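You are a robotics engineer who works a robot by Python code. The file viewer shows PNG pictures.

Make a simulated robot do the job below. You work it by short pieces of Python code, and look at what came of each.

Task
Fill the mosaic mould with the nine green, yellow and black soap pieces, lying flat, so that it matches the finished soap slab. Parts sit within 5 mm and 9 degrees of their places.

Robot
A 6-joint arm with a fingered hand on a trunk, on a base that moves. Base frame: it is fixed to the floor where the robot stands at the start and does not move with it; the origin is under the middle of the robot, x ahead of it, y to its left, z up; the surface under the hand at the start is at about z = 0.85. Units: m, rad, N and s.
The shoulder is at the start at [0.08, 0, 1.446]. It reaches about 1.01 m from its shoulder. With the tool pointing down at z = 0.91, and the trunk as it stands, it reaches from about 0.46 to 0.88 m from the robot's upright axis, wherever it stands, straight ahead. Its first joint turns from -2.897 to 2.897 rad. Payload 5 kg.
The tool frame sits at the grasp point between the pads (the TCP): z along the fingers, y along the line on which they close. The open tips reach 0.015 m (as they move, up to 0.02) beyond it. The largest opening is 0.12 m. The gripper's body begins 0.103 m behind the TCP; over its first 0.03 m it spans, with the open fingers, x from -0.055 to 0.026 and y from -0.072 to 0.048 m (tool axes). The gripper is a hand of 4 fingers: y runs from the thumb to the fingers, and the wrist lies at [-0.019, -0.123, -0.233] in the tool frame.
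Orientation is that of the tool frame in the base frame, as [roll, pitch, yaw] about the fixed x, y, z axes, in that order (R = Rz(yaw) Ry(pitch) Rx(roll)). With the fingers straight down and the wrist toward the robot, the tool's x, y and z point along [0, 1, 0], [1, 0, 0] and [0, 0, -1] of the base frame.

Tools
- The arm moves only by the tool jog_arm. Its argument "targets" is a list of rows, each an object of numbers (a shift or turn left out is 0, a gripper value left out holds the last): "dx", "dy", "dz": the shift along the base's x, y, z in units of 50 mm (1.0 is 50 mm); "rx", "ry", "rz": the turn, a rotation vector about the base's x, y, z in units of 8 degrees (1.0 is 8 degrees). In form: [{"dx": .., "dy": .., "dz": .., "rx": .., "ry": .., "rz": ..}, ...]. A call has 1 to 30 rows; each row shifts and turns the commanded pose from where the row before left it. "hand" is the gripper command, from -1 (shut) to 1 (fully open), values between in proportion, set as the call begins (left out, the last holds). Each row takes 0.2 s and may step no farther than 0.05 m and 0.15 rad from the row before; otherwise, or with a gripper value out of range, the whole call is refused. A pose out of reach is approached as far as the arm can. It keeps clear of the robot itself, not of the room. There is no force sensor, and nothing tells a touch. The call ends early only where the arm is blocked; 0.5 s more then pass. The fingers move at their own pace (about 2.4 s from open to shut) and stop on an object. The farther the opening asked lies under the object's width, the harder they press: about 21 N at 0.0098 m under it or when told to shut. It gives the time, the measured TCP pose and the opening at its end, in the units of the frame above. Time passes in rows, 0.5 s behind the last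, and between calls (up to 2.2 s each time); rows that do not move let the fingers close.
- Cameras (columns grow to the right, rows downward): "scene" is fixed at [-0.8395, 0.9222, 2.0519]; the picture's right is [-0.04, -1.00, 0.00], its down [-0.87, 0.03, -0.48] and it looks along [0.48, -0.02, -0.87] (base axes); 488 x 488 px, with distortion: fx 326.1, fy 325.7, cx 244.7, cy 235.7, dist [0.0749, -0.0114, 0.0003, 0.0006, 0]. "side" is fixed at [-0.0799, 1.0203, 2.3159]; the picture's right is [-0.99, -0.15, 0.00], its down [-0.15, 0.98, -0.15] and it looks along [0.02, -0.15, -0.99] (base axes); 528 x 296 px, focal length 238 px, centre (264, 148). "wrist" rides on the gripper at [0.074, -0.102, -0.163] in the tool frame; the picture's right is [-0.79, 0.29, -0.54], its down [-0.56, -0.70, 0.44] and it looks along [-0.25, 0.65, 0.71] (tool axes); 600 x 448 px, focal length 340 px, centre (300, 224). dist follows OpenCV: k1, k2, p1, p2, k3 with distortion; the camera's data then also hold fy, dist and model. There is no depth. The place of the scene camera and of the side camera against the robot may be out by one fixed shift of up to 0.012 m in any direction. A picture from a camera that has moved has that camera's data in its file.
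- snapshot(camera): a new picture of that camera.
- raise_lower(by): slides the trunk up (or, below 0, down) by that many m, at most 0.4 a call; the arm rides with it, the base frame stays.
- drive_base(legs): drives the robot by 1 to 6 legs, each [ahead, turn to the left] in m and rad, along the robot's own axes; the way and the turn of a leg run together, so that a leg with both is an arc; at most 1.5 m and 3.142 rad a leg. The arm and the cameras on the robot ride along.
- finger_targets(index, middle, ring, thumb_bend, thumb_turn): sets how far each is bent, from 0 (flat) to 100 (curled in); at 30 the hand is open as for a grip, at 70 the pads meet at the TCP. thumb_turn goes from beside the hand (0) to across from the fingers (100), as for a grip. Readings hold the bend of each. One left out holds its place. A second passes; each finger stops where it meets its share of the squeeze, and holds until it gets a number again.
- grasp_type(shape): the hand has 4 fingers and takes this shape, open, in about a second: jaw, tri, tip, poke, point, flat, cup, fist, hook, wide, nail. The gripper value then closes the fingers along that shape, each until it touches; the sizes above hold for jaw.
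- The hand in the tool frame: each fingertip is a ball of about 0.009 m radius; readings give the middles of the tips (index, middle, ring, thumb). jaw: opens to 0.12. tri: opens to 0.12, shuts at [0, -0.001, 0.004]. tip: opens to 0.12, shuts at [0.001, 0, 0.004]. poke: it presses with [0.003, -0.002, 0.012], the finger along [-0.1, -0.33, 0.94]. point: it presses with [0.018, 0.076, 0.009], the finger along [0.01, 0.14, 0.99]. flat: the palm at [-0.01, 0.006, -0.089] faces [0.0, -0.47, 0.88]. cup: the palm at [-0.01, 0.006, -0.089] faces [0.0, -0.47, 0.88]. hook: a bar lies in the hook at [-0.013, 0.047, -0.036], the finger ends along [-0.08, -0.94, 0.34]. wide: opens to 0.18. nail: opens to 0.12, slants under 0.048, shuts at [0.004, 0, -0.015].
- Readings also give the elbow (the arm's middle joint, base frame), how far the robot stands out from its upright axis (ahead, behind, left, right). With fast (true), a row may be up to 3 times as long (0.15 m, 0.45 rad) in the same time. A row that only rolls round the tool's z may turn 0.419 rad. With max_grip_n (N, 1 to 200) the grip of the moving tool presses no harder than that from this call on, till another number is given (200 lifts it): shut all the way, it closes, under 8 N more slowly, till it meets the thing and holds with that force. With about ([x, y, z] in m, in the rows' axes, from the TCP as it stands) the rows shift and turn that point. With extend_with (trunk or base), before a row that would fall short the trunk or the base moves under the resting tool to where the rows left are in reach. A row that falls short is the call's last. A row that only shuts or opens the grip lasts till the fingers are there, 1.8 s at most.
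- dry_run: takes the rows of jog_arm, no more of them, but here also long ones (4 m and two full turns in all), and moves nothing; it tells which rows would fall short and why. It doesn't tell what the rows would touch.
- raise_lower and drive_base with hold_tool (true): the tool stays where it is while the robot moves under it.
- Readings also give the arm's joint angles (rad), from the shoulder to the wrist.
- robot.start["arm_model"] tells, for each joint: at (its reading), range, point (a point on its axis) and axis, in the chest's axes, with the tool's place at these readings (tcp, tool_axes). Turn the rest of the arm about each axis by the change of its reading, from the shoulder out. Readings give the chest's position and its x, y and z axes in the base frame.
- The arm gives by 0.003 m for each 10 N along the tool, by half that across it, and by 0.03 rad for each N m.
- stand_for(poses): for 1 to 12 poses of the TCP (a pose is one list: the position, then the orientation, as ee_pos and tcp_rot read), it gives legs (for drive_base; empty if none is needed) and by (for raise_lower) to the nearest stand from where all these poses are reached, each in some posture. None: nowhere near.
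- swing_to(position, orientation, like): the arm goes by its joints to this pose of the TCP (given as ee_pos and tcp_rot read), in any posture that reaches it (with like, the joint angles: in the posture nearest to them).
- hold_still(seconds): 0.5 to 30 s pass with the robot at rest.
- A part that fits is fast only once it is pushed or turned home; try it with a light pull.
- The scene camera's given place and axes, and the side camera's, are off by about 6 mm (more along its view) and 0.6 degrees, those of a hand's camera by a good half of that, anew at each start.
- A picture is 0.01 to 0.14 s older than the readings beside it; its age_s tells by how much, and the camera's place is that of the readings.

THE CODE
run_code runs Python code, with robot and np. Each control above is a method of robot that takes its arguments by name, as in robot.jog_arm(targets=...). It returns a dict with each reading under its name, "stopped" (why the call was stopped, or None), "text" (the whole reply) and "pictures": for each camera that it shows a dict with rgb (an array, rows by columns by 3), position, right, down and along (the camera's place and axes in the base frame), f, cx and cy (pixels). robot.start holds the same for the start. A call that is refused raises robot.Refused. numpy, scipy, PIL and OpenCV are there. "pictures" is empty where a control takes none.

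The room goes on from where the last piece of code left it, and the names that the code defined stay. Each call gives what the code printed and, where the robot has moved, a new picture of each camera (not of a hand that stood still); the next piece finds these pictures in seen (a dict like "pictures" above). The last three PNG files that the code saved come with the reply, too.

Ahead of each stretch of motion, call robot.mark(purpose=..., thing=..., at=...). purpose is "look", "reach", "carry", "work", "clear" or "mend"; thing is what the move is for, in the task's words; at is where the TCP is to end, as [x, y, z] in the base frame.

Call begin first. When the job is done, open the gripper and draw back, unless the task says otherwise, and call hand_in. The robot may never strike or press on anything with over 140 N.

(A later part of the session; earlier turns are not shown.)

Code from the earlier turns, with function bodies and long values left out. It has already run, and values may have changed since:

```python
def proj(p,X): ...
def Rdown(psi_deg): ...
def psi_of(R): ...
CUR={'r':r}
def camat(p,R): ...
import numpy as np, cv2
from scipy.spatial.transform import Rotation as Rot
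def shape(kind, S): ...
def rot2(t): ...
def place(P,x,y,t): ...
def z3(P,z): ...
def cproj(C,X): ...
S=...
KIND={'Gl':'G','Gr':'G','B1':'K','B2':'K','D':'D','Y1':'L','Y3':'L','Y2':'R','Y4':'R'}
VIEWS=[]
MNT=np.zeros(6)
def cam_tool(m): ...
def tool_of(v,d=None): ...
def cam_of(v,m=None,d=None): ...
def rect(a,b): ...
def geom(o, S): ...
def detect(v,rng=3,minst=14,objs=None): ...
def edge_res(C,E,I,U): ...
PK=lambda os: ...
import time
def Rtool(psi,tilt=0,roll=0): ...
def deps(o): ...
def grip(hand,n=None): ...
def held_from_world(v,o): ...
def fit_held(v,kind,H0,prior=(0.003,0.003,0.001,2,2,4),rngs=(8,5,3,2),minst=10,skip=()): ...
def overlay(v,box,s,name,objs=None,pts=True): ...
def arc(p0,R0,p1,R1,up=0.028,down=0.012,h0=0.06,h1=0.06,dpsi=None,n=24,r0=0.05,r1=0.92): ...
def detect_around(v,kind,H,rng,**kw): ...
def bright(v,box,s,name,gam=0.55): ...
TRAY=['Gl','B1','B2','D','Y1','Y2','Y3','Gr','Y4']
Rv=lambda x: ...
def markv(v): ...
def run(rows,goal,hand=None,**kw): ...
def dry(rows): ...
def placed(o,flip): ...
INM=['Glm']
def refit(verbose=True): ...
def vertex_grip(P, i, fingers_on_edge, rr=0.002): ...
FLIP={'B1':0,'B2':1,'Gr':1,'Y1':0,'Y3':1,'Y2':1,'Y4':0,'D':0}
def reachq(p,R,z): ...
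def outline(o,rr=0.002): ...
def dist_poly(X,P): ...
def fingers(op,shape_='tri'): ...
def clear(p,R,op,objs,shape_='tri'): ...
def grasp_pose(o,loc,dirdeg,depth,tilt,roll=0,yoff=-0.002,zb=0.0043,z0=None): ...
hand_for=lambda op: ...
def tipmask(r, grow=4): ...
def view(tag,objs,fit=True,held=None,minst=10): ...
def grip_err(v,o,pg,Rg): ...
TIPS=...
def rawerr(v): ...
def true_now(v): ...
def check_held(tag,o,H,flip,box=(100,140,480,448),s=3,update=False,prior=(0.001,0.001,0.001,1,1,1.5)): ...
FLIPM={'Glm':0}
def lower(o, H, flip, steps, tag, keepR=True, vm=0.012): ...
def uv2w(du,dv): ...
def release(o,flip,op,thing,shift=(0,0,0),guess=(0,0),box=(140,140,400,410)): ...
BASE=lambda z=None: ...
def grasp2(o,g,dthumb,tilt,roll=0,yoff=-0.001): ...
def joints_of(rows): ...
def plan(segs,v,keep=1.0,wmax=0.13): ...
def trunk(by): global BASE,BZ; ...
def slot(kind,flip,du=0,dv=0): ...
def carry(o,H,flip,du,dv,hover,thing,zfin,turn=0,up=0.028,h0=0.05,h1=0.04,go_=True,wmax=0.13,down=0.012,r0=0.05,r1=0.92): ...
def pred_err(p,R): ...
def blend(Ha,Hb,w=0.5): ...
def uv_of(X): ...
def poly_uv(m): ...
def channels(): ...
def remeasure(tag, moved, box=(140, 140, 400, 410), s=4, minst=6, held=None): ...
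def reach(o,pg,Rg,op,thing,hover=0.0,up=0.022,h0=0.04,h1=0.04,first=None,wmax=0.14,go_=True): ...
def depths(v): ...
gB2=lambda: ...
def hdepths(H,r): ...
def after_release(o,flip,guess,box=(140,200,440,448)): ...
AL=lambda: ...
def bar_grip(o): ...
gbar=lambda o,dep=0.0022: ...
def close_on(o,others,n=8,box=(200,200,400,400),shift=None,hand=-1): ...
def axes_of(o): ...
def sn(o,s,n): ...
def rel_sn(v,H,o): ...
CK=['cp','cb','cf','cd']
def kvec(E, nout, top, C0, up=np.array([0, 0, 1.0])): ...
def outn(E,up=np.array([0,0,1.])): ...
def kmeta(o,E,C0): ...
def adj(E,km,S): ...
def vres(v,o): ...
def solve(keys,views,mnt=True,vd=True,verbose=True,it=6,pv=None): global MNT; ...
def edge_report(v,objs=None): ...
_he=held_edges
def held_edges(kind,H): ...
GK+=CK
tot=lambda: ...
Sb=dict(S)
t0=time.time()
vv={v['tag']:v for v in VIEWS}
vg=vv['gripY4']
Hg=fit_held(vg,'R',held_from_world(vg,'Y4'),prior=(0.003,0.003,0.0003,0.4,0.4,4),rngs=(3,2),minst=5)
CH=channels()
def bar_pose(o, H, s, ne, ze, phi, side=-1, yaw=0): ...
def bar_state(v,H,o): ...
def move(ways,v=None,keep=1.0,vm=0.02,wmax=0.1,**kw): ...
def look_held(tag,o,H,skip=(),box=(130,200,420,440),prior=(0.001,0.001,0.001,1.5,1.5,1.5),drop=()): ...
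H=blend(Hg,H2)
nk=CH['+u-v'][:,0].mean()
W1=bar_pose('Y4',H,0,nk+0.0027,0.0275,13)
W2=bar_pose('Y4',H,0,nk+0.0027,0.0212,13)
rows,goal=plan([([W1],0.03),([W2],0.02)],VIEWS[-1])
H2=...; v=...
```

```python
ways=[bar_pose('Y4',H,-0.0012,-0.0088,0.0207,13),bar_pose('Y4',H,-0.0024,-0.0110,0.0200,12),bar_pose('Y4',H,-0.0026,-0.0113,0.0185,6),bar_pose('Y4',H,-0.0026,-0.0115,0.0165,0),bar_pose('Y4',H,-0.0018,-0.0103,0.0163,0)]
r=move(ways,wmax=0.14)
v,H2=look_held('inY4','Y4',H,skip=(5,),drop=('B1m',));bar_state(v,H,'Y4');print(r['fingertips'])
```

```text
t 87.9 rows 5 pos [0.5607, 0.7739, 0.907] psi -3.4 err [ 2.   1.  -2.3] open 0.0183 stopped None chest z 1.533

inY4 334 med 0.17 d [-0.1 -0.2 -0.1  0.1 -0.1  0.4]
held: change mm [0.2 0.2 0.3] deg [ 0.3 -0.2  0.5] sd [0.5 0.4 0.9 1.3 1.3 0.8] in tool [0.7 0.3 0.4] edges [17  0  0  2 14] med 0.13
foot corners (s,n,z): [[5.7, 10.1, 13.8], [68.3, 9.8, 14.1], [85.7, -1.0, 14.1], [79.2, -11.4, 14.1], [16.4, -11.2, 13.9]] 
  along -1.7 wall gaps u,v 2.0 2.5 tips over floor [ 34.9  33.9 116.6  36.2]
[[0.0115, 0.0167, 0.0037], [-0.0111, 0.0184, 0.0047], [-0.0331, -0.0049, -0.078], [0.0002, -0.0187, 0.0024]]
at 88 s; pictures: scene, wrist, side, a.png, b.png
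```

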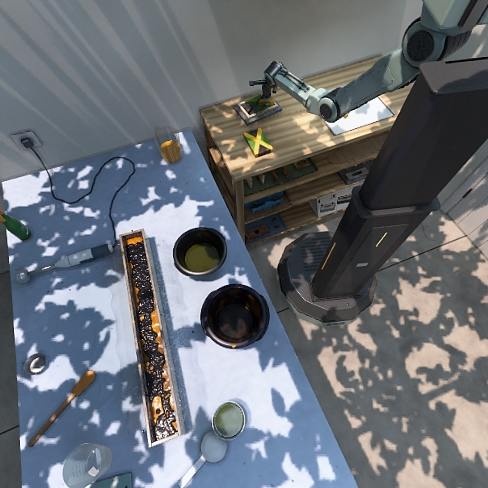

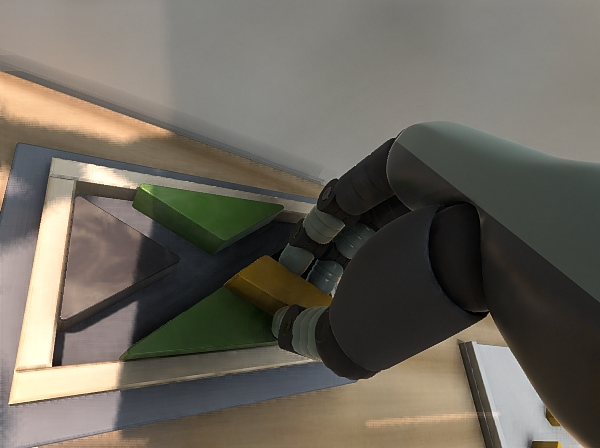

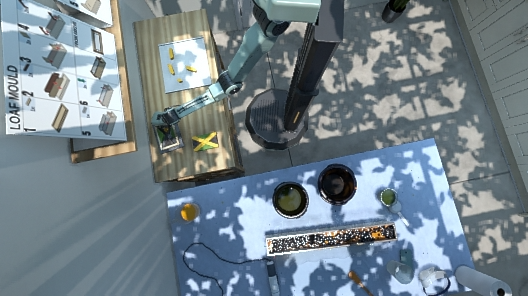

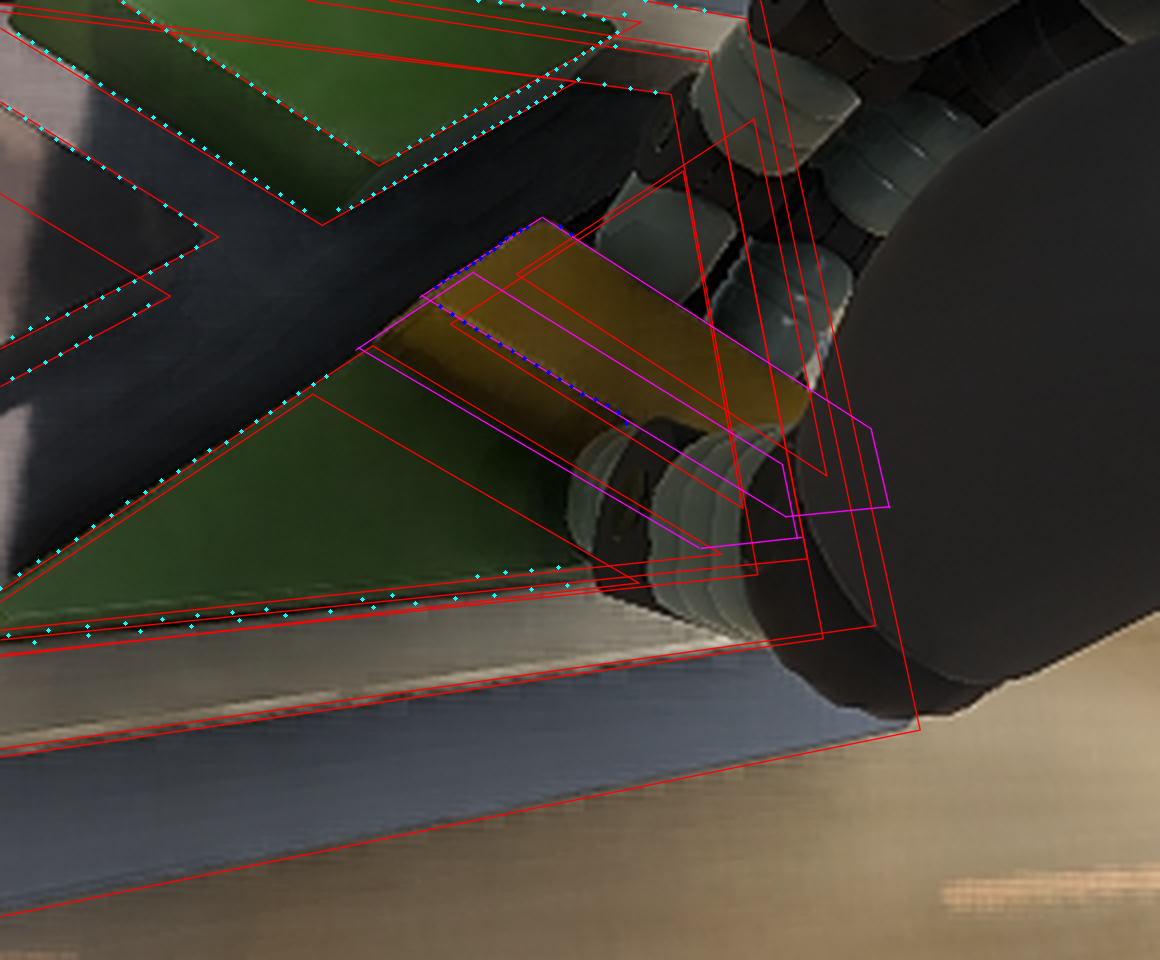

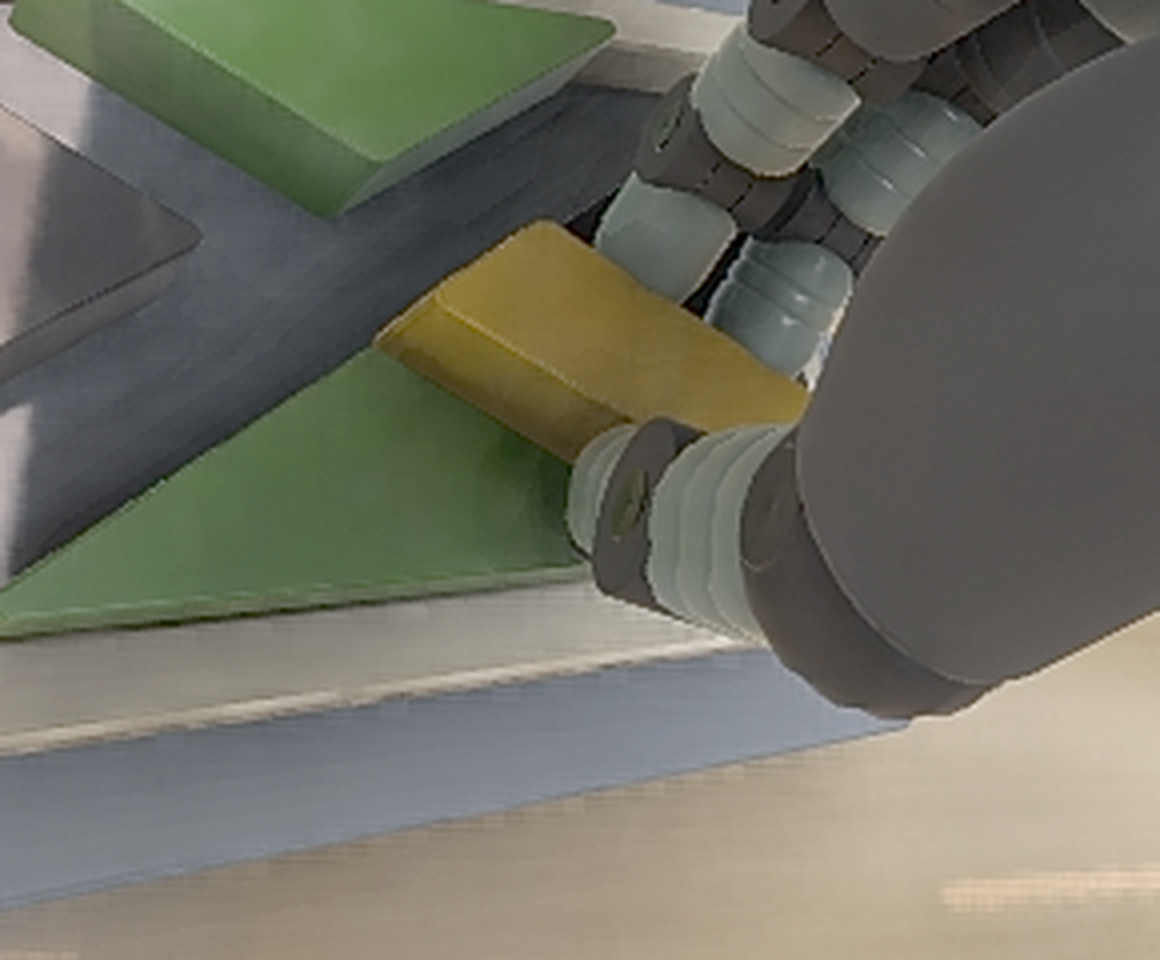

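```python
VIEWS[-1]['touch']=True
for m in ('Grm','B1m'): VIEWS[-1]['obs'].pop(m,None)
def add_placed(o,guess):
    m=o+'m';S[m+'x'],S[m+'y'],S[m+'t']=slot(KIND[o],FLIP[o],*guess);FLIPM[m]=FLIP[o];INM.append(m)
p=np.array(CUR['r']['ee_pos']);robot.mark(purpose='clear',thing='yellow soap piece',at=(p+[0,0,0.04]).tolist())
r=grip(hand_for(0.030))
add_placed('Y4',sn('Y4',-0.0017,-0.0005))
v=view('relY4',['mould']+INM,fit=False);v['touch']=True
for rng in (4,2):
    detect(v,rng,minst=7)
    for m in ('Grm','B1m','Y4m'): v['obs'].pop(m,None)
    solve([],[v],mnt=False,verbose=False)
overlay(v,(130,200,420,440),4,'a.png');bright(v,(130,200,420,440),4,'b.png')
```

```text
t 89.3 pos [0.5603, 0.7738, 0.9071] open 0.029 bend [61.0, 60.0, 100.0, 60.0, 100.0] tips [[0.0111, 0.0221, 0.004], [-0.0104, 0.0234, 0.0047], [-0.0332, -0.0064, -0.0743], [-0.0012, -0.0248, 0.0038]] stopped None
at 89 s; pictures: scene, wrist, side, a.png, b.png
```

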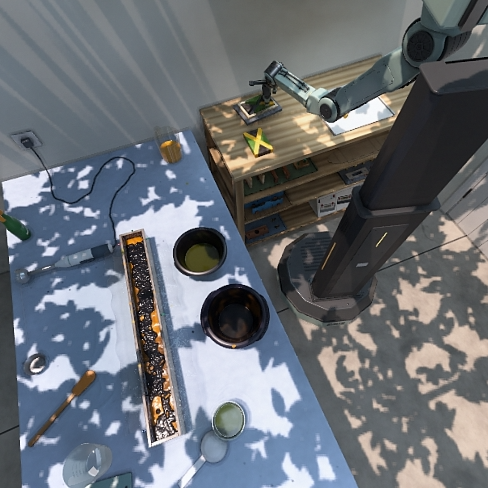

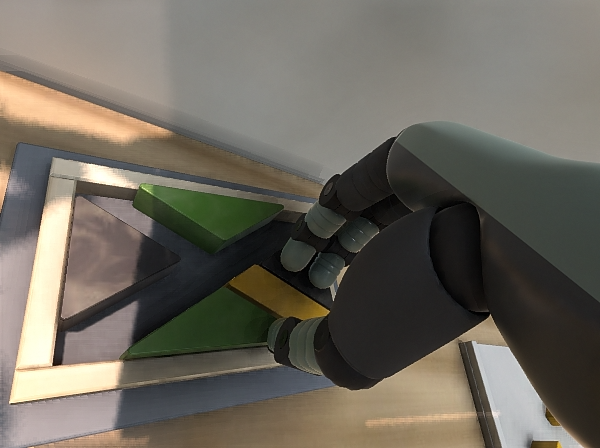

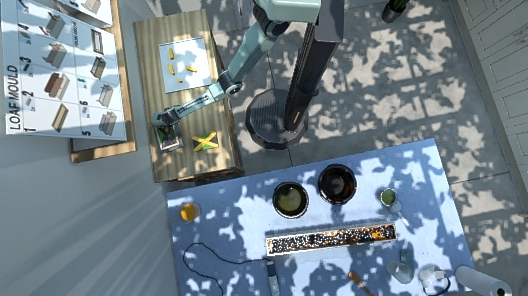

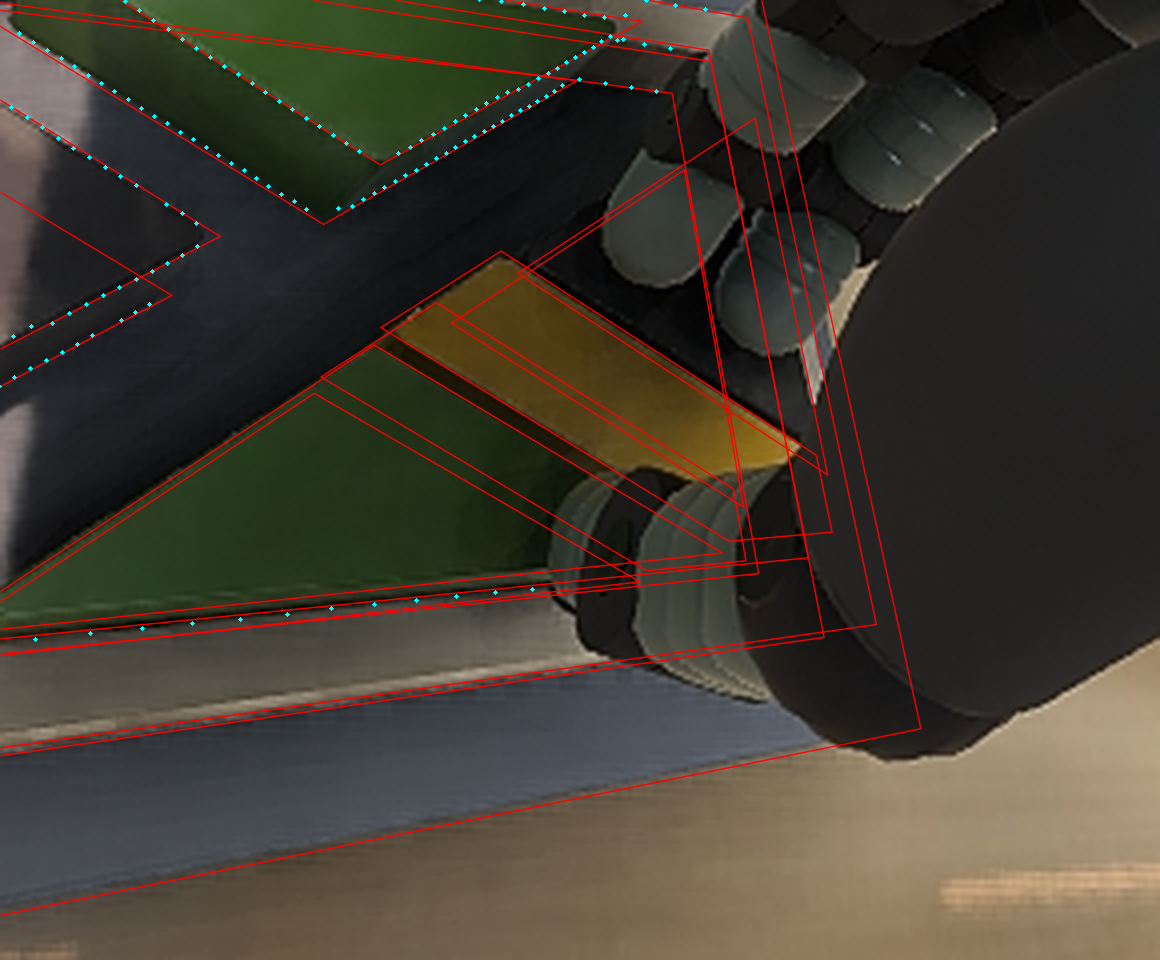

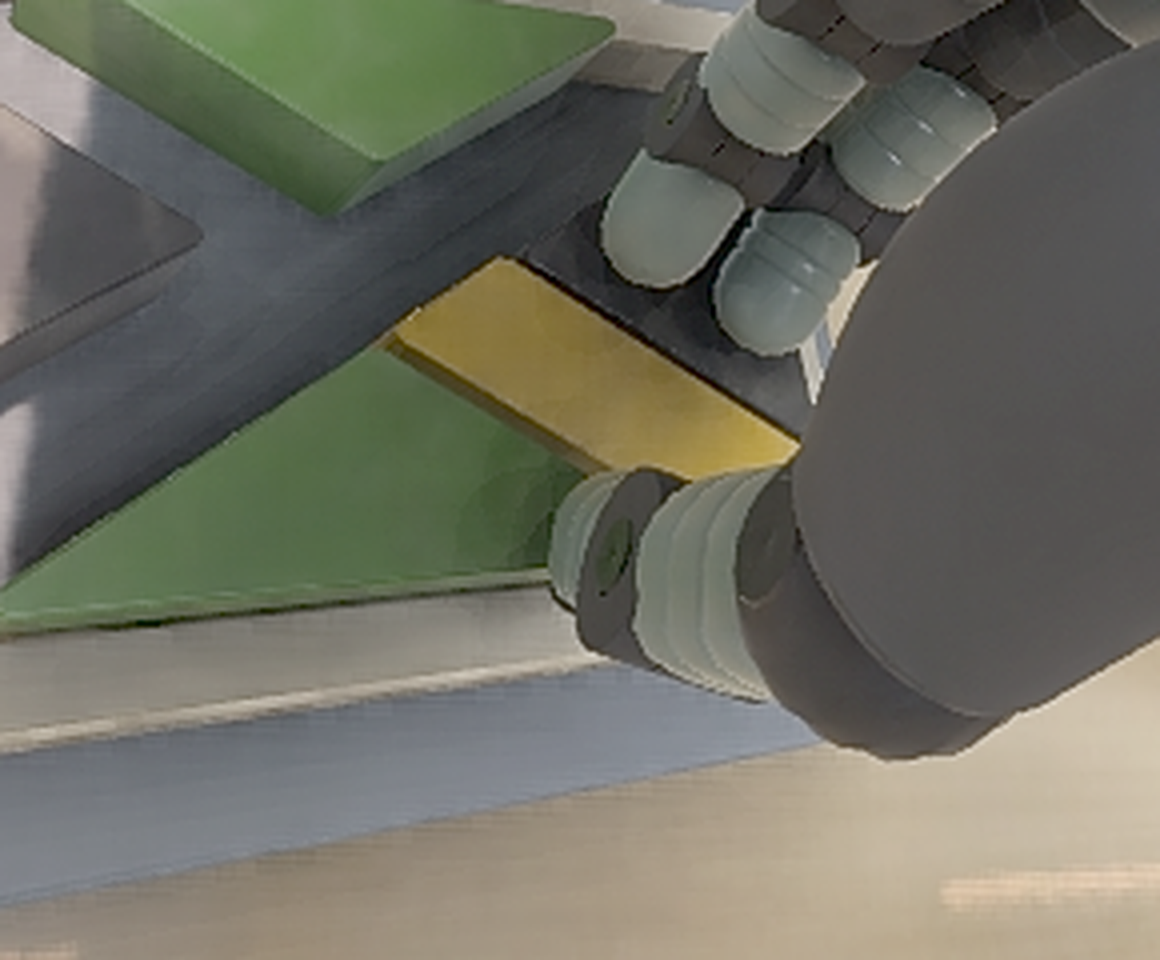

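```python
for pos,ps in (((0.555,0.70,0.955),8),((0.55,0.68,0.96),12),((0.57,0.68,0.955),15),((0.56,0.66,0.96),10)):
    cm=camat(pos,Rdown(ps));print(pos,ps,proj(cm,z3(place(rect(S['Li'],S['Wi']),S['mx'],S['my'],S['mt']),0.89)).round().tolist())
def pass_view(pm,Rm,thing,at,op=None,up=0.012):
    v=VIEWS[-1];p0,R0_,_=true_now(v);pm=np.array(pm)
    A=p0+[0,0,up];way=[(A,R0_)];rv=Rot.from_matrix(Rm@R0_.T).as_rotvec();B=np.r_[A[:2],pm[2]]
    for t in np.linspace(0,1,11)[1:]: way.append(((1-t)**2*A+2*t*(1-t)*B+t*t*pm,Rv(rv*t)@R0_))
    rows,goal=plan([(way,0.035)],v,keep=0.5)
    if dry(rows):
        robot.mark(purpose='reach',thing=thing,at=list(map(float,at)))
        return run(rows,goal,hand=None if op is None else hand_for(op))
r=pass_view((0.568,0.69,0.955),Rtool(10),'yellow soap piece',[S['Y1x'],S['Y1y'],0.883],op=0.034)
S['B1mx'],S['B1my'],S['B1mt']=slot('K',0,0.0005,0.0003)
v=remeasure('passMould2',['Grm','B1m','Y4m'],box=(0,130,330,370));v['touch']=False;edge_report(v);bright(v,(0,130,330,370),4,'b.png')
```

```text
(0.555, 0.7, 0.955) 8 [[219.0, 294.0], [232.0, 190.0], [17.0, 115.0], [-61.0, 239.0]]
(0.55, 0.68, 0.96) 12 [[202.0, 271.0], [225.0, 176.0], [23.0, 90.0], [-63.0, 193.0]]
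(0.57, 0.68, 0.955) 15 [[188.0, 285.0], [220.0, 184.0], [11.0, 88.0], [-95.0, 193.0]]
(0.56, 0.66, 0.96) 10 [[170.0, 264.0], [195.0, 165.0], [-30.0, 76.0], [-131.0, 187.0]]
5 rows ok
t 90.7 rows 5 pos [0.5686, 0.6885, 0.9538] psi 10.0 err [ 0.6 -1.5 -1.2] open 0.0333 stopped None chest z 1.533
Grmx=529.6(0.2) Grmy=803.2(0.3) Grmt=118.7(0.3) B1mx=588.3(0.2) B1my=768.5(0.2) B1mt=-61.2(0.4) Y4mx=559.5(0.1) Y4my=772.6(0.2) Y4mt=-61.3(0.3)
passMould2 556 med 0.14 d [-0.6  0.7  0.   0.7  0.4 -0. ]
Glm off (u,v) mm [1.  0.3] yaw 0.8
B1m off (u,v) mm [ 0.2 -0.4] yaw 0.5
Grm off (u,v) mm [-1.3 -0.7] yaw 0.3
B2m off (u,v) mm [-0.8  1.1] yaw -0.4
Y4m off (u,v) mm [-0.3  0.8] yaw 0.3
+u+v black,green side at s=22/65: [[-12.0, 11.1], [-11.6, 11.6]] width [23.1 23.3] bar 21.2
+u-v black,green side at s=22/65: [[-10.8, 12.6], [-11.2, 12.3]] width [23.4 23.5] bar 21.2
-u+v black,green side at s=22/65: [[-11.0, 12.0], [-10.7, 11.5]] width [23.  22.2] bar 21.2
-u-v black,green side at s=22/65: [[-12.5, 11.3], [-12.8, 11.5]] width [23.8 24.3] bar 21.2
passMould2 mould {0: (3, 0.2), 1: (7, -0.1), 3: (18, 0.7), 4: (25, 0.1), 5: (23, -0.1), 7: (17, -0.1), 9: (8, 0.3), 15: (17, -0.9), 16: (25, 0.0), 17: (22, -0.1), 19: (15, -0.1)}
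passMould2 Glm {0: (24, 0.1), 1: (24, 0.1), 2: (25, 0.0), 3: (25, 0.1), 5: (25, -0.1)}
passMould2 B1m {0: (25, 0.3), 1: (25, 0.4), 2: (24, 1.2)}
passMould2 Grm {0: (17, -0.2), 1: (19, -0.2), 2: (23, -0.1)}
passMould2 B2m {0: (19, -0.1), 2: (11, -0.2), 5: (12, 0.1)}
passMould2 Y4m {0: (25, 0.0), 1: (10, 0.1), 2: (5, -0.5), 3: (25, 0.1), 4: (13, -0.1)}
at 91 s; pictures: scene, wrist, side, a.png, b.png
```

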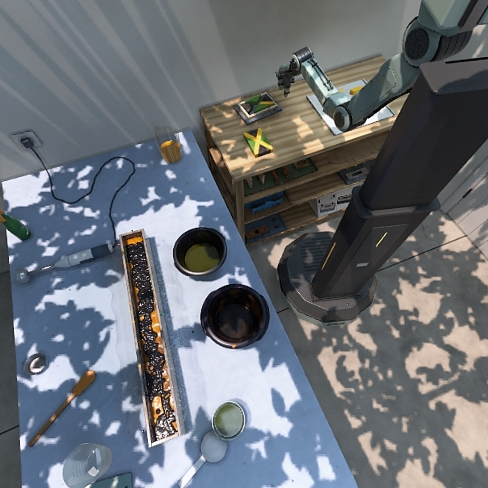

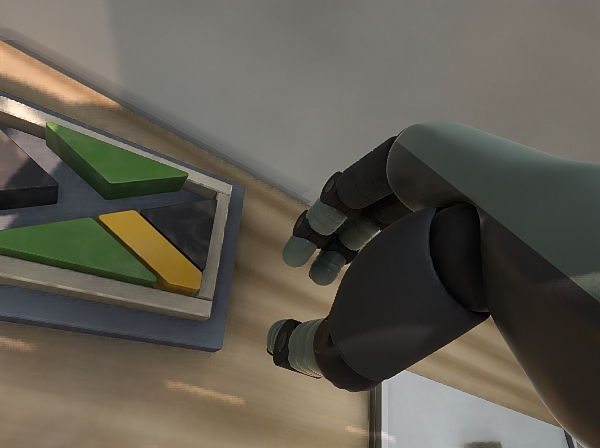

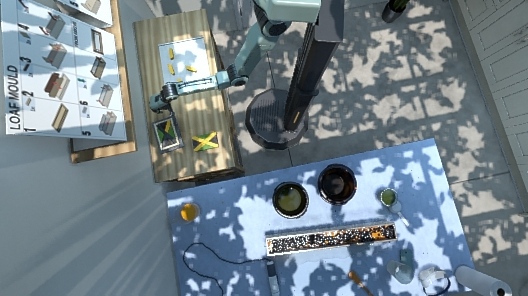

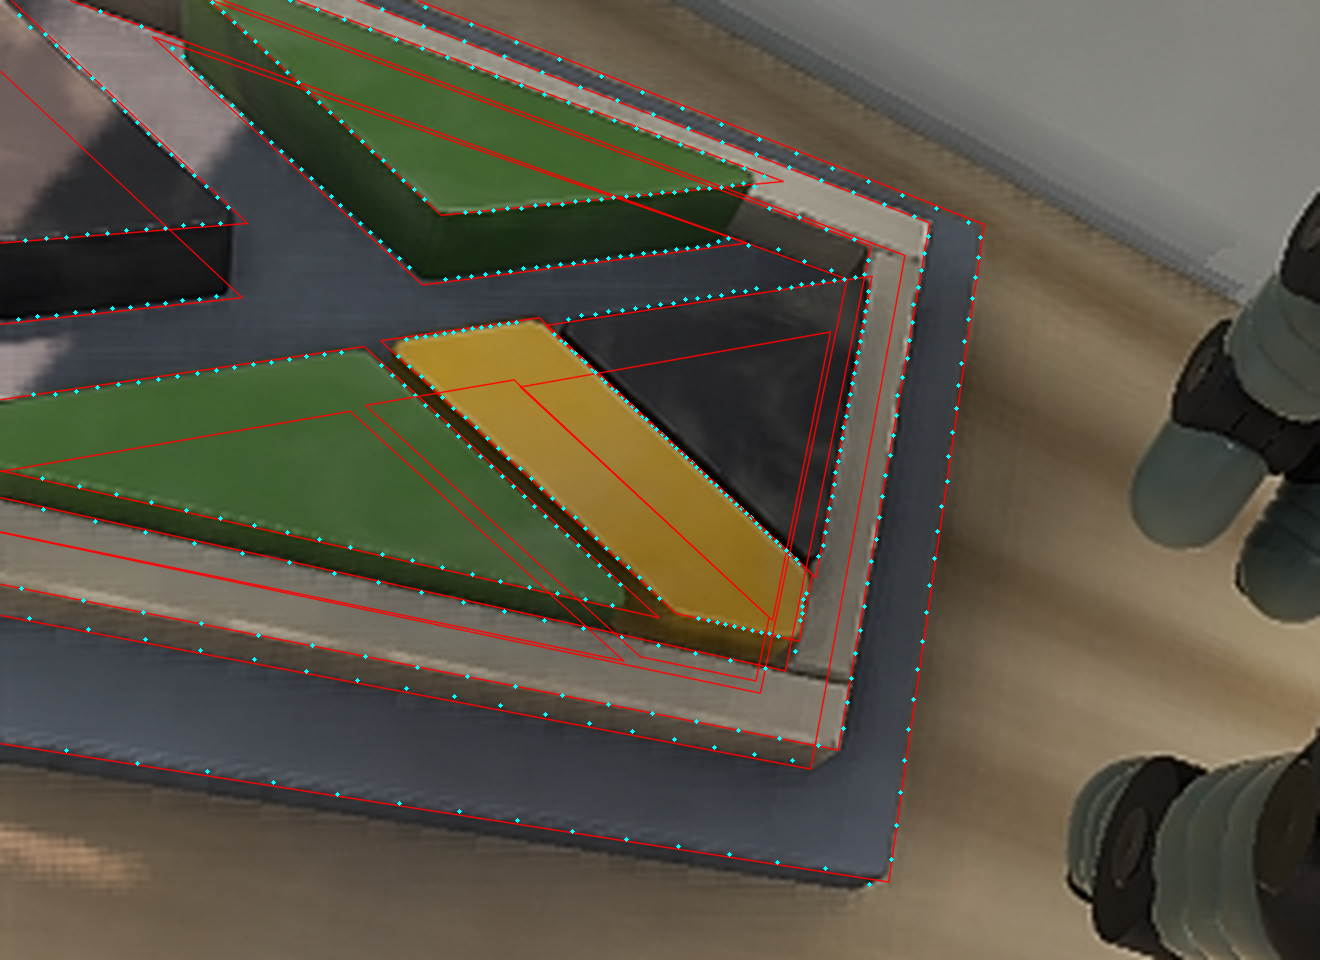

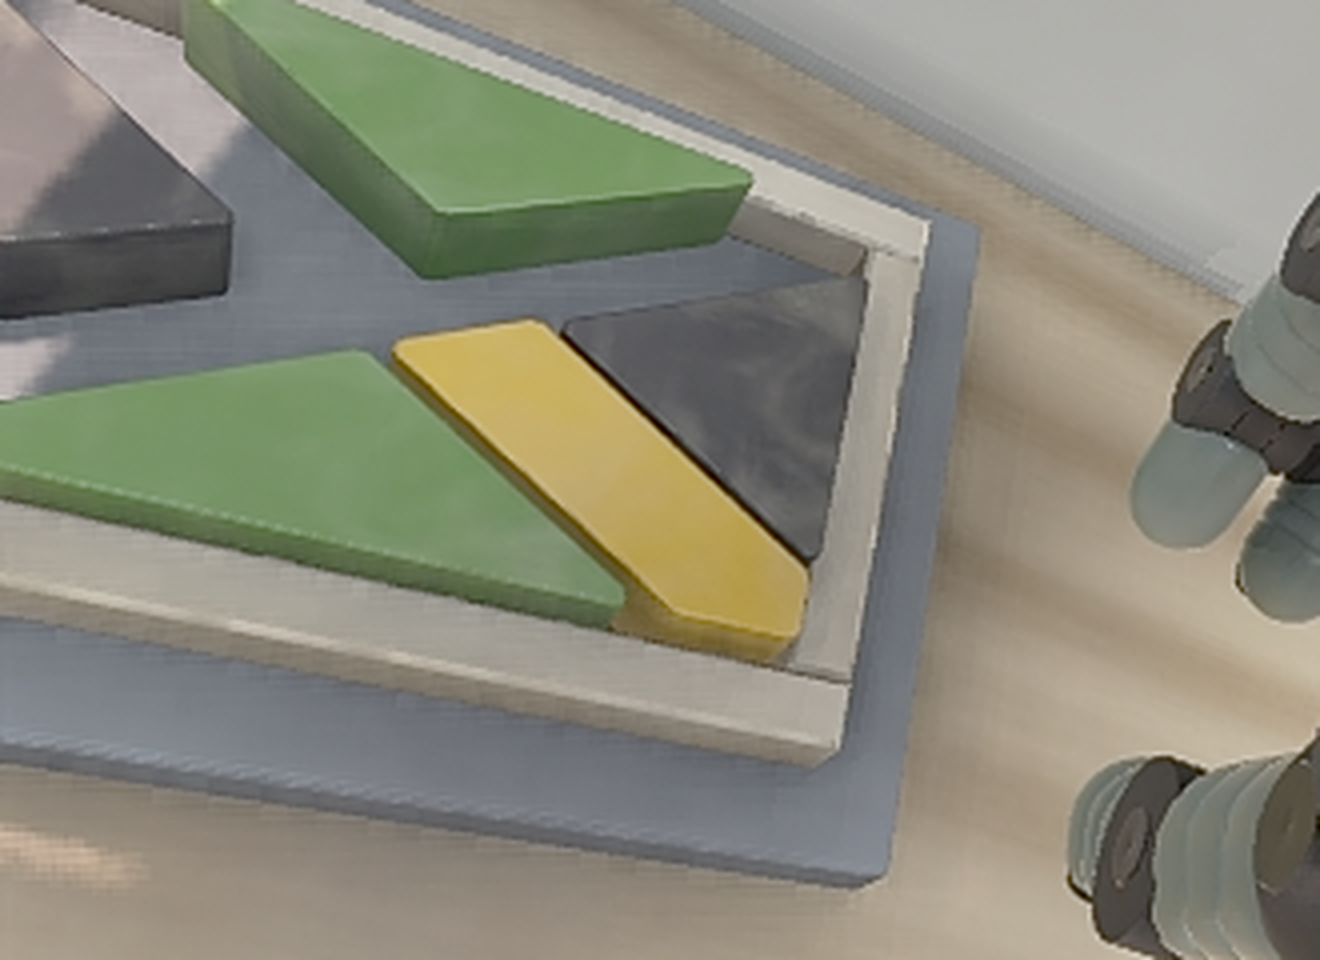

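```python
def drop_edges(v,o,ids):
    I,U=v['obs'][o];k=~np.isin(I,ids);v['obs'][o]=(I[k],U[k])
v=VIEWS[-1];drop_edges(v,'B1m',[0]);refit(False)
for k in INM: placed(k,FLIPM[k])
CH=channels();edge_report(v,['B1m'])
pg,Rg=gbar('Y1',0.0028);print(pg,psi_of(Rg))
r=reach('Y1',pg,Rg,0.034,'yellow soap piece',up=0,h0=0.0,h1=0.04)
if r:
    v=view('atY1',['Y1','Y2','Y3','D']);refit(False);pg,Rg=gbar('Y1',0.0024);grip_err(v,'Y1',pg,Rg);depths(v);print(r['fingertips'])
    overlay(v,(180,180,400,420),4,'a.png')
```

```text
Glm off (u,v) mm [0.9 0.5] yaw 0.7
B1m off (u,v) mm [0.6 1. ] yaw 0.4
Grm off (u,v) mm [-1.3 -0.7] yaw 0.3
B2m off (u,v) mm [-0.9  1.2] yaw -0.3
Y4m off (u,v) mm [-0.3  0.9] yaw 0.3
+u+v black,green side at s=22/65: [[-11.0, 11.3], [-10.7, 11.8]] width [22.3 22.5] bar 21.1
+u-v black,green side at s=22/65: [[-12.3, 12.6], [-12.6, 12.3]] width [24.9 24.9] bar 21.1
-u+v black,green side at s=22/65: [[-11.0, 12.2], [-10.7, 11.7]] width [23.1 22.4] bar 21.1
-u-v black,green side at s=22/65: [[-12.7, 11.2], [-12.9, 11.5]] width [23.9 24.4] bar 21.1
passMould2 B1m {1: (25, -0.0), 2: (24, 0.0)}
[0.6511 0.2934 0.8825] 21.394857073967714
turn 11 elbow min 0.72 wrist min -1.117
15 rows ok
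t 94.2 rows 15 pos [0.6492, 0.2952, 0.884] psi 21.2 err [-1.9  1.8  1.5] open 0.0333 stopped None chest z 1.5346

atY1 196 med 0.15 d [ 0.8  0.6  0.2 -0.1  0.3  0. ]
tool off the planned pose (tool axes) mm [ 1.6 -0.4 -0.8] deg [0.1 0.1 0.2]
tip middles under the top [  2.1   3.8 -66.4   1.6]
[[0.0109, 0.0247, 0.0035], [-0.011, 0.0256, 0.0051], [-0.0325, -0.0083, -0.065], [-0.0015, -0.0263, 0.0031]]
at 94 s; pictures: scene, wrist, side, a.png
```

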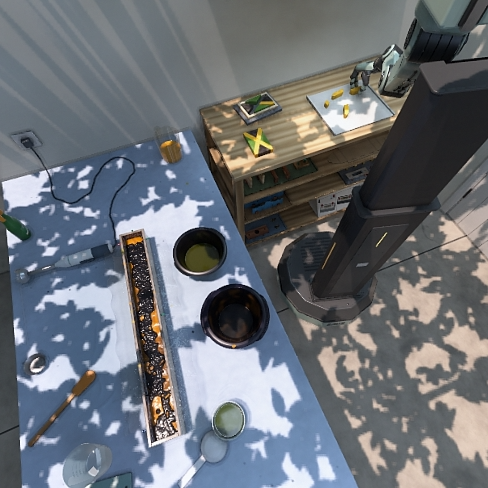

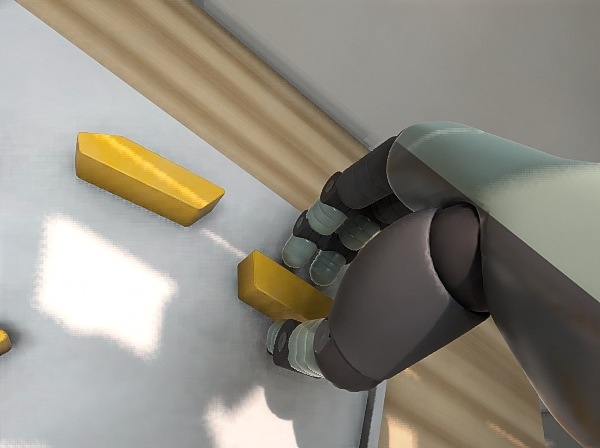

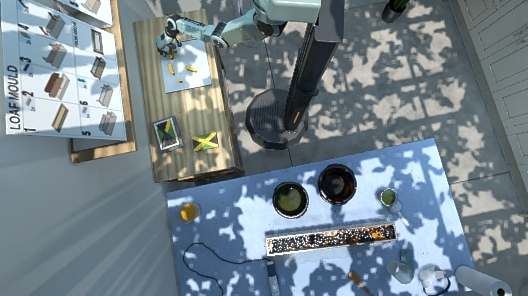

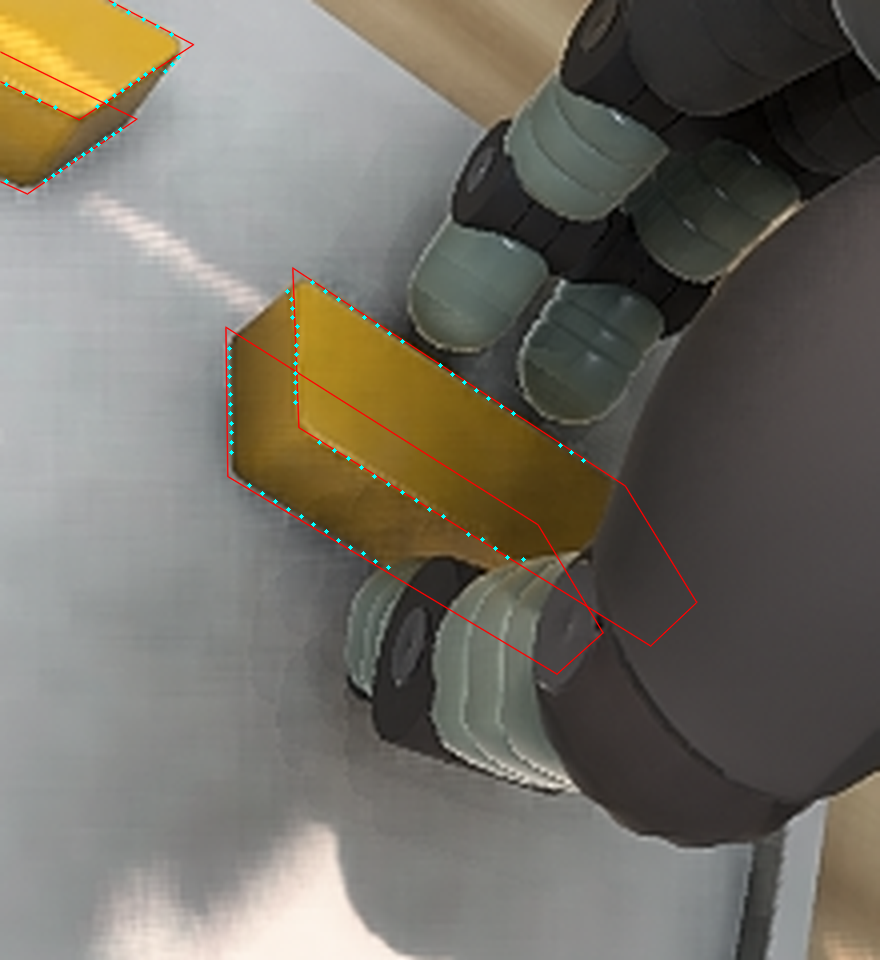

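```python
robot.mark(purpose='reach',thing='yellow soap bar',at=[0.649,0.295,0.883])
H=close_on('Y1',['Y2','Y3','D'],shift=np.array([0,0,-0.0008]))
print(H)
```

```text
t 96.1 rows 2 pos [0.6511, 0.2943, 0.8818] psi 21.2 err [ 1.9 -0.9 -1.4] open 0.0184 stopped None chest z 1.5346
[[0.0115, 0.0179, 0.004], [-0.0122, 0.0176, 0.003], [-0.0331, -0.0068, -0.0747], [0.0007, -0.0182, 0.0024]]
held: change mm [-0.3  0.4  0. ] deg [ 0.3 -0.1 -1. ] sd [0.2 0.4 0.4 0.4 0.4 0.8] in tool [-0.9 -0.1 -0.1] edges [10  0  0  9 15 11  0  0  0 14] med 0.15
depths [  4.1   3.2 -74.4   2.4]
(array([-0.0009, -0.0001, -0.0001]), array([[-0.8455, -0.534 ,  0.0069],
       [-0.534 ,  0.8455, -0.0045],
       [-0.0034, -0.0075, -1.    ]]))
at 96 s; pictures: scene, wrist, side, a.png
```

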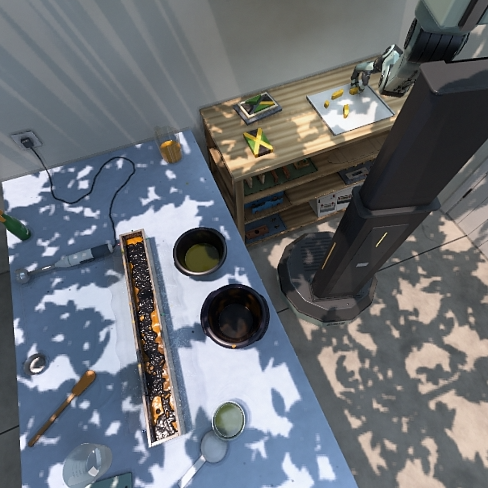

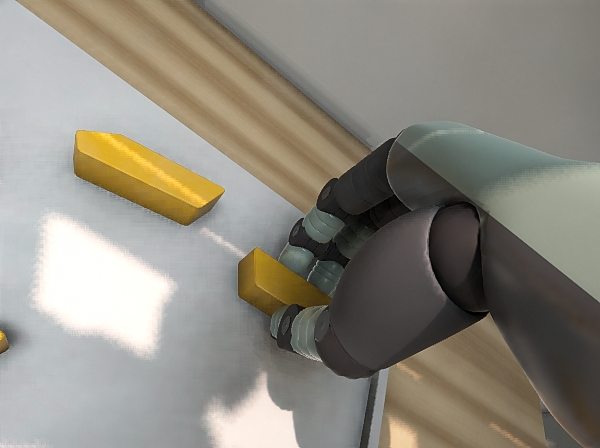

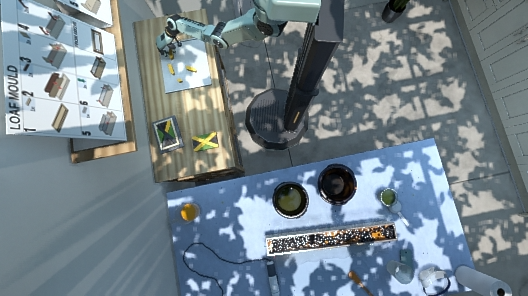

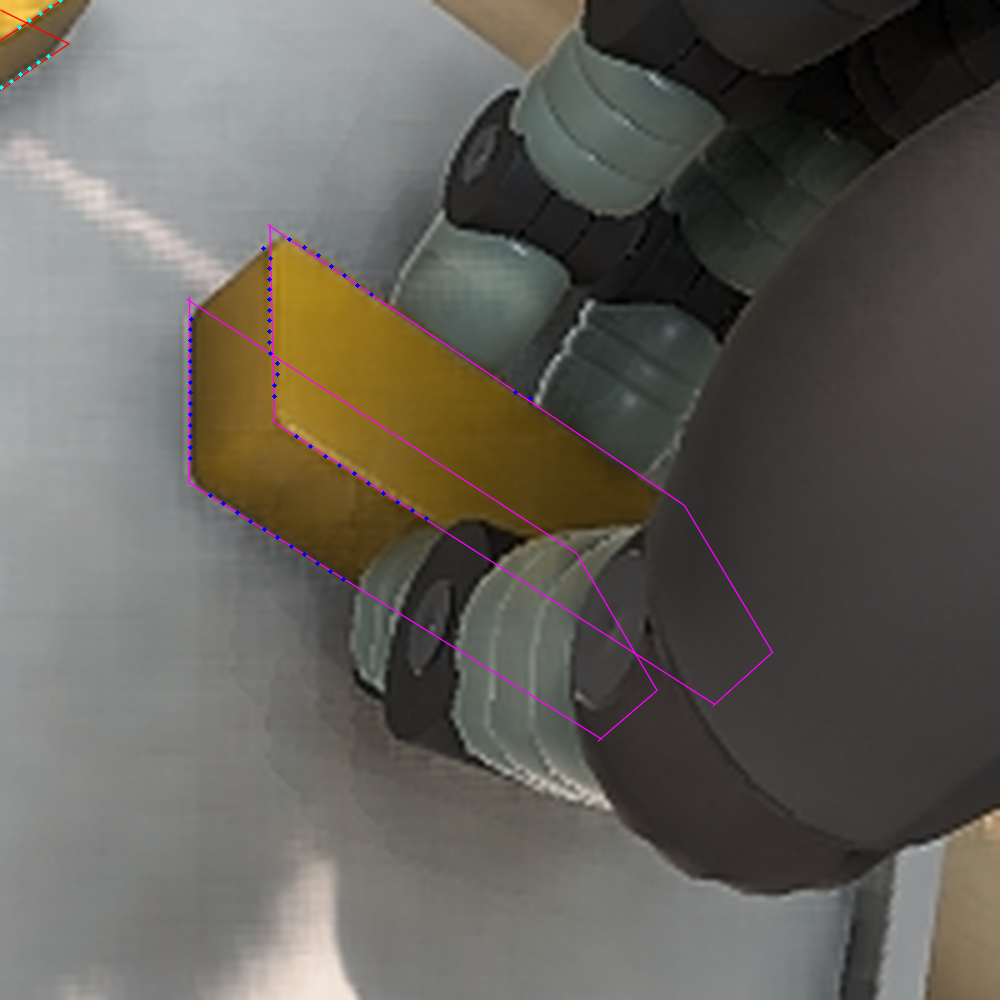

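```python
def carry_to(pp,Rp,thing,at,up=0.026,h0=0.045,h1=0.04,down=0.012,wmax=0.13,go_=True):
    v=VIEWS[-1];p0,R0_,_=true_now(v);dpsi=psi_of(Rp)-psi_of(R0_)
    rows,goal=plan([(arc(p0,R0_,pp,Rp,up=up,down=down,h0=h0,h1=h1,dpsi=dpsi,n=36,r0=0.05,r1=0.92),0.04)],v,keep=0,wmax=wmax)
    J=joints_of(rows);print('turn %.0f'%dpsi,'elbow min %.2f wrist min %.3f'%(J[:,2].min(),J[:,4].min()))
    if dry(rows) and go_:
        robot.mark(purpose='carry',thing=thing,at=list(map(float,at)))
        return run(rows,goal)
    return rows,goal
pp,Rp=bar_pose('Y1',H,-0.001,-0.0082,0.033,13)
pf,Rf=bar_pose('Y1',H,-0.002,-0.0105,0.0155,0)
print(pp,psi_of(Rp),pf,psi_of(Rf))
rows,goal=carry_to(pp,Rp,'yellow soap bar',pf,go_=False)
p0,R0_,_=true_now(VIEWS[-1])
W_=arc(p0,R0_,pp,Rp,up=0.026,down=0.012,h0=0.045,h1=0.04,dpsi=psi_of(Rp)-psi_of(R0_),n=36,r0=0.05,r1=0.92)
for p,R in W_[::3]+W_[-2:]: print(np.round(p,3),np.round(R[:,2],2),'%.0f'%psi_of(R))
```

```text
[0.5993 0.7935 0.9266] 60.610604035876726 [0.6001 0.7969 0.9073] 60.591544560285705
turn 39 elbow min 0.80 wrist min -1.116
15 rows ok
[0.651 0.294 0.908] [-0.  0. -1.] 21
[0.65  0.304 0.919] [ 0.  0. -1.] 22
[0.647 0.331 0.929] [ 0.02  0.01 -1.  ] 25
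[0.643 0.372 0.938] [ 0.03  0.02 -1.  ] 28
[0.637 0.424 0.945] [ 0.05  0.04 -1.  ] 33
[0.631 0.482 0.951] [ 0.07  0.06 -1.  ] 37
[0.625 0.544 0.955] [ 0.08  0.08 -0.99] 42
[0.619 0.606 0.958] [ 0.09  0.1  -0.99] 46
[0.613 0.664 0.958] [ 0.1   0.13 -0.99] 51
[0.607 0.715 0.957] [ 0.11  0.16 -0.98] 55
[0.603 0.757 0.953] [ 0.11  0.18 -0.98] 58
[0.6   0.784 0.947] [ 0.1   0.19 -0.98] 61
[0.599 0.793 0.939] [ 0.1   0.19 -0.98] 61
[0.599 0.793 0.939] [ 0.1   0.19 -0.98] 61
[0.599 0.793 0.927] [ 0.1   0.19 -0.98] 61
at 96 s; pictures: scene, wrist, side
```

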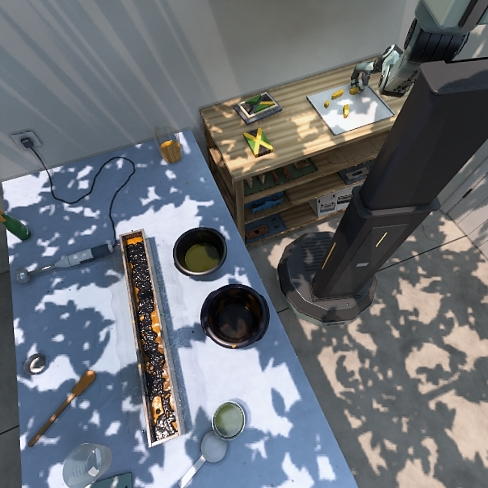

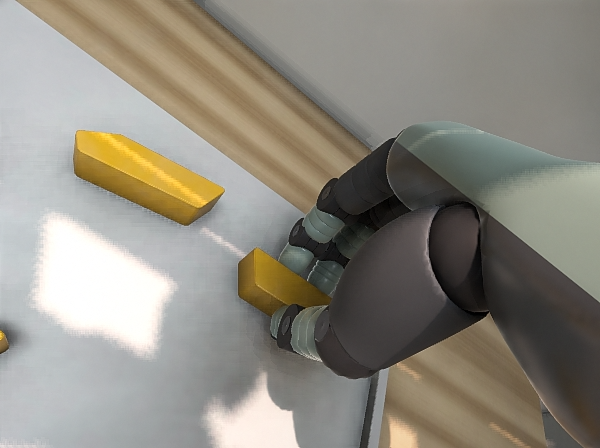

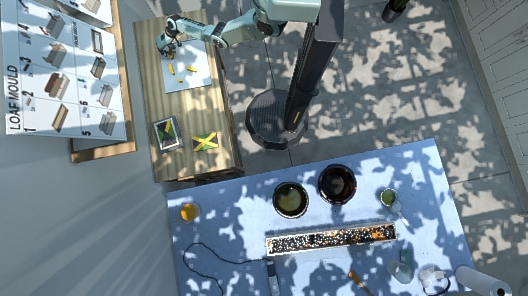

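```python
r=carry_to(pp,Rp,'yellow soap bar',pf)
v,H2=look_held('hovY1','Y1',H)
print('as gripped');bar_state(v,H,'Y1');print('as seen');bar_state(v,H2,'Y1')
```

```text
turn 39 elbow min 0.80 wrist min -1.116
15 rows ok
t 99.6 rows 15 pos [0.6024, 0.7907, 0.9244] psi 60.6 err [ 3.1 -2.8 -2.2] open 0.0169 stopped None chest z 1.5343

hovY1 536 med 0.16 d [-0.7  0.5  0.1  1.2  0.3 -0.4]
held: change mm [ 0.3 -0.   0.2] deg [-1.5  1.  -0.1] sd [0.2 0.5 0.8 0.5 0.7 0.7] in tool [-1.2 -0.3 -0.3] edges [10  0  0  8 15 11  0  0  0 15] med 0.11
as gripped
foot corners (s,n,z): [[19.9, -9.7, 30.4], [82.7, -9.8, 30.3], [89.2, 0.4, 32.6], [71.7, 10.8, 35.0], [9.2, 10.9, 35.1]] 
  along 1.9 wall gaps u,v -0.1 -0.2 tips over floor [ 56.5  54.8 130.8  48.4]
as seen
foot corners (s,n,z): [[19.6, -10.4, 31.5], [82.3, -10.3, 29.7], [88.8, -0.0, 31.6], [71.4, 10.4, 34.4], [8.9, 10.2, 36.2]] 
  along 1.5 wall gaps u,v -0.0 0.3 tips over floor [ 56.5  54.8 130.8  48.4]
at 100 s; pictures: scene, wrist, side, a.png, b.png
```

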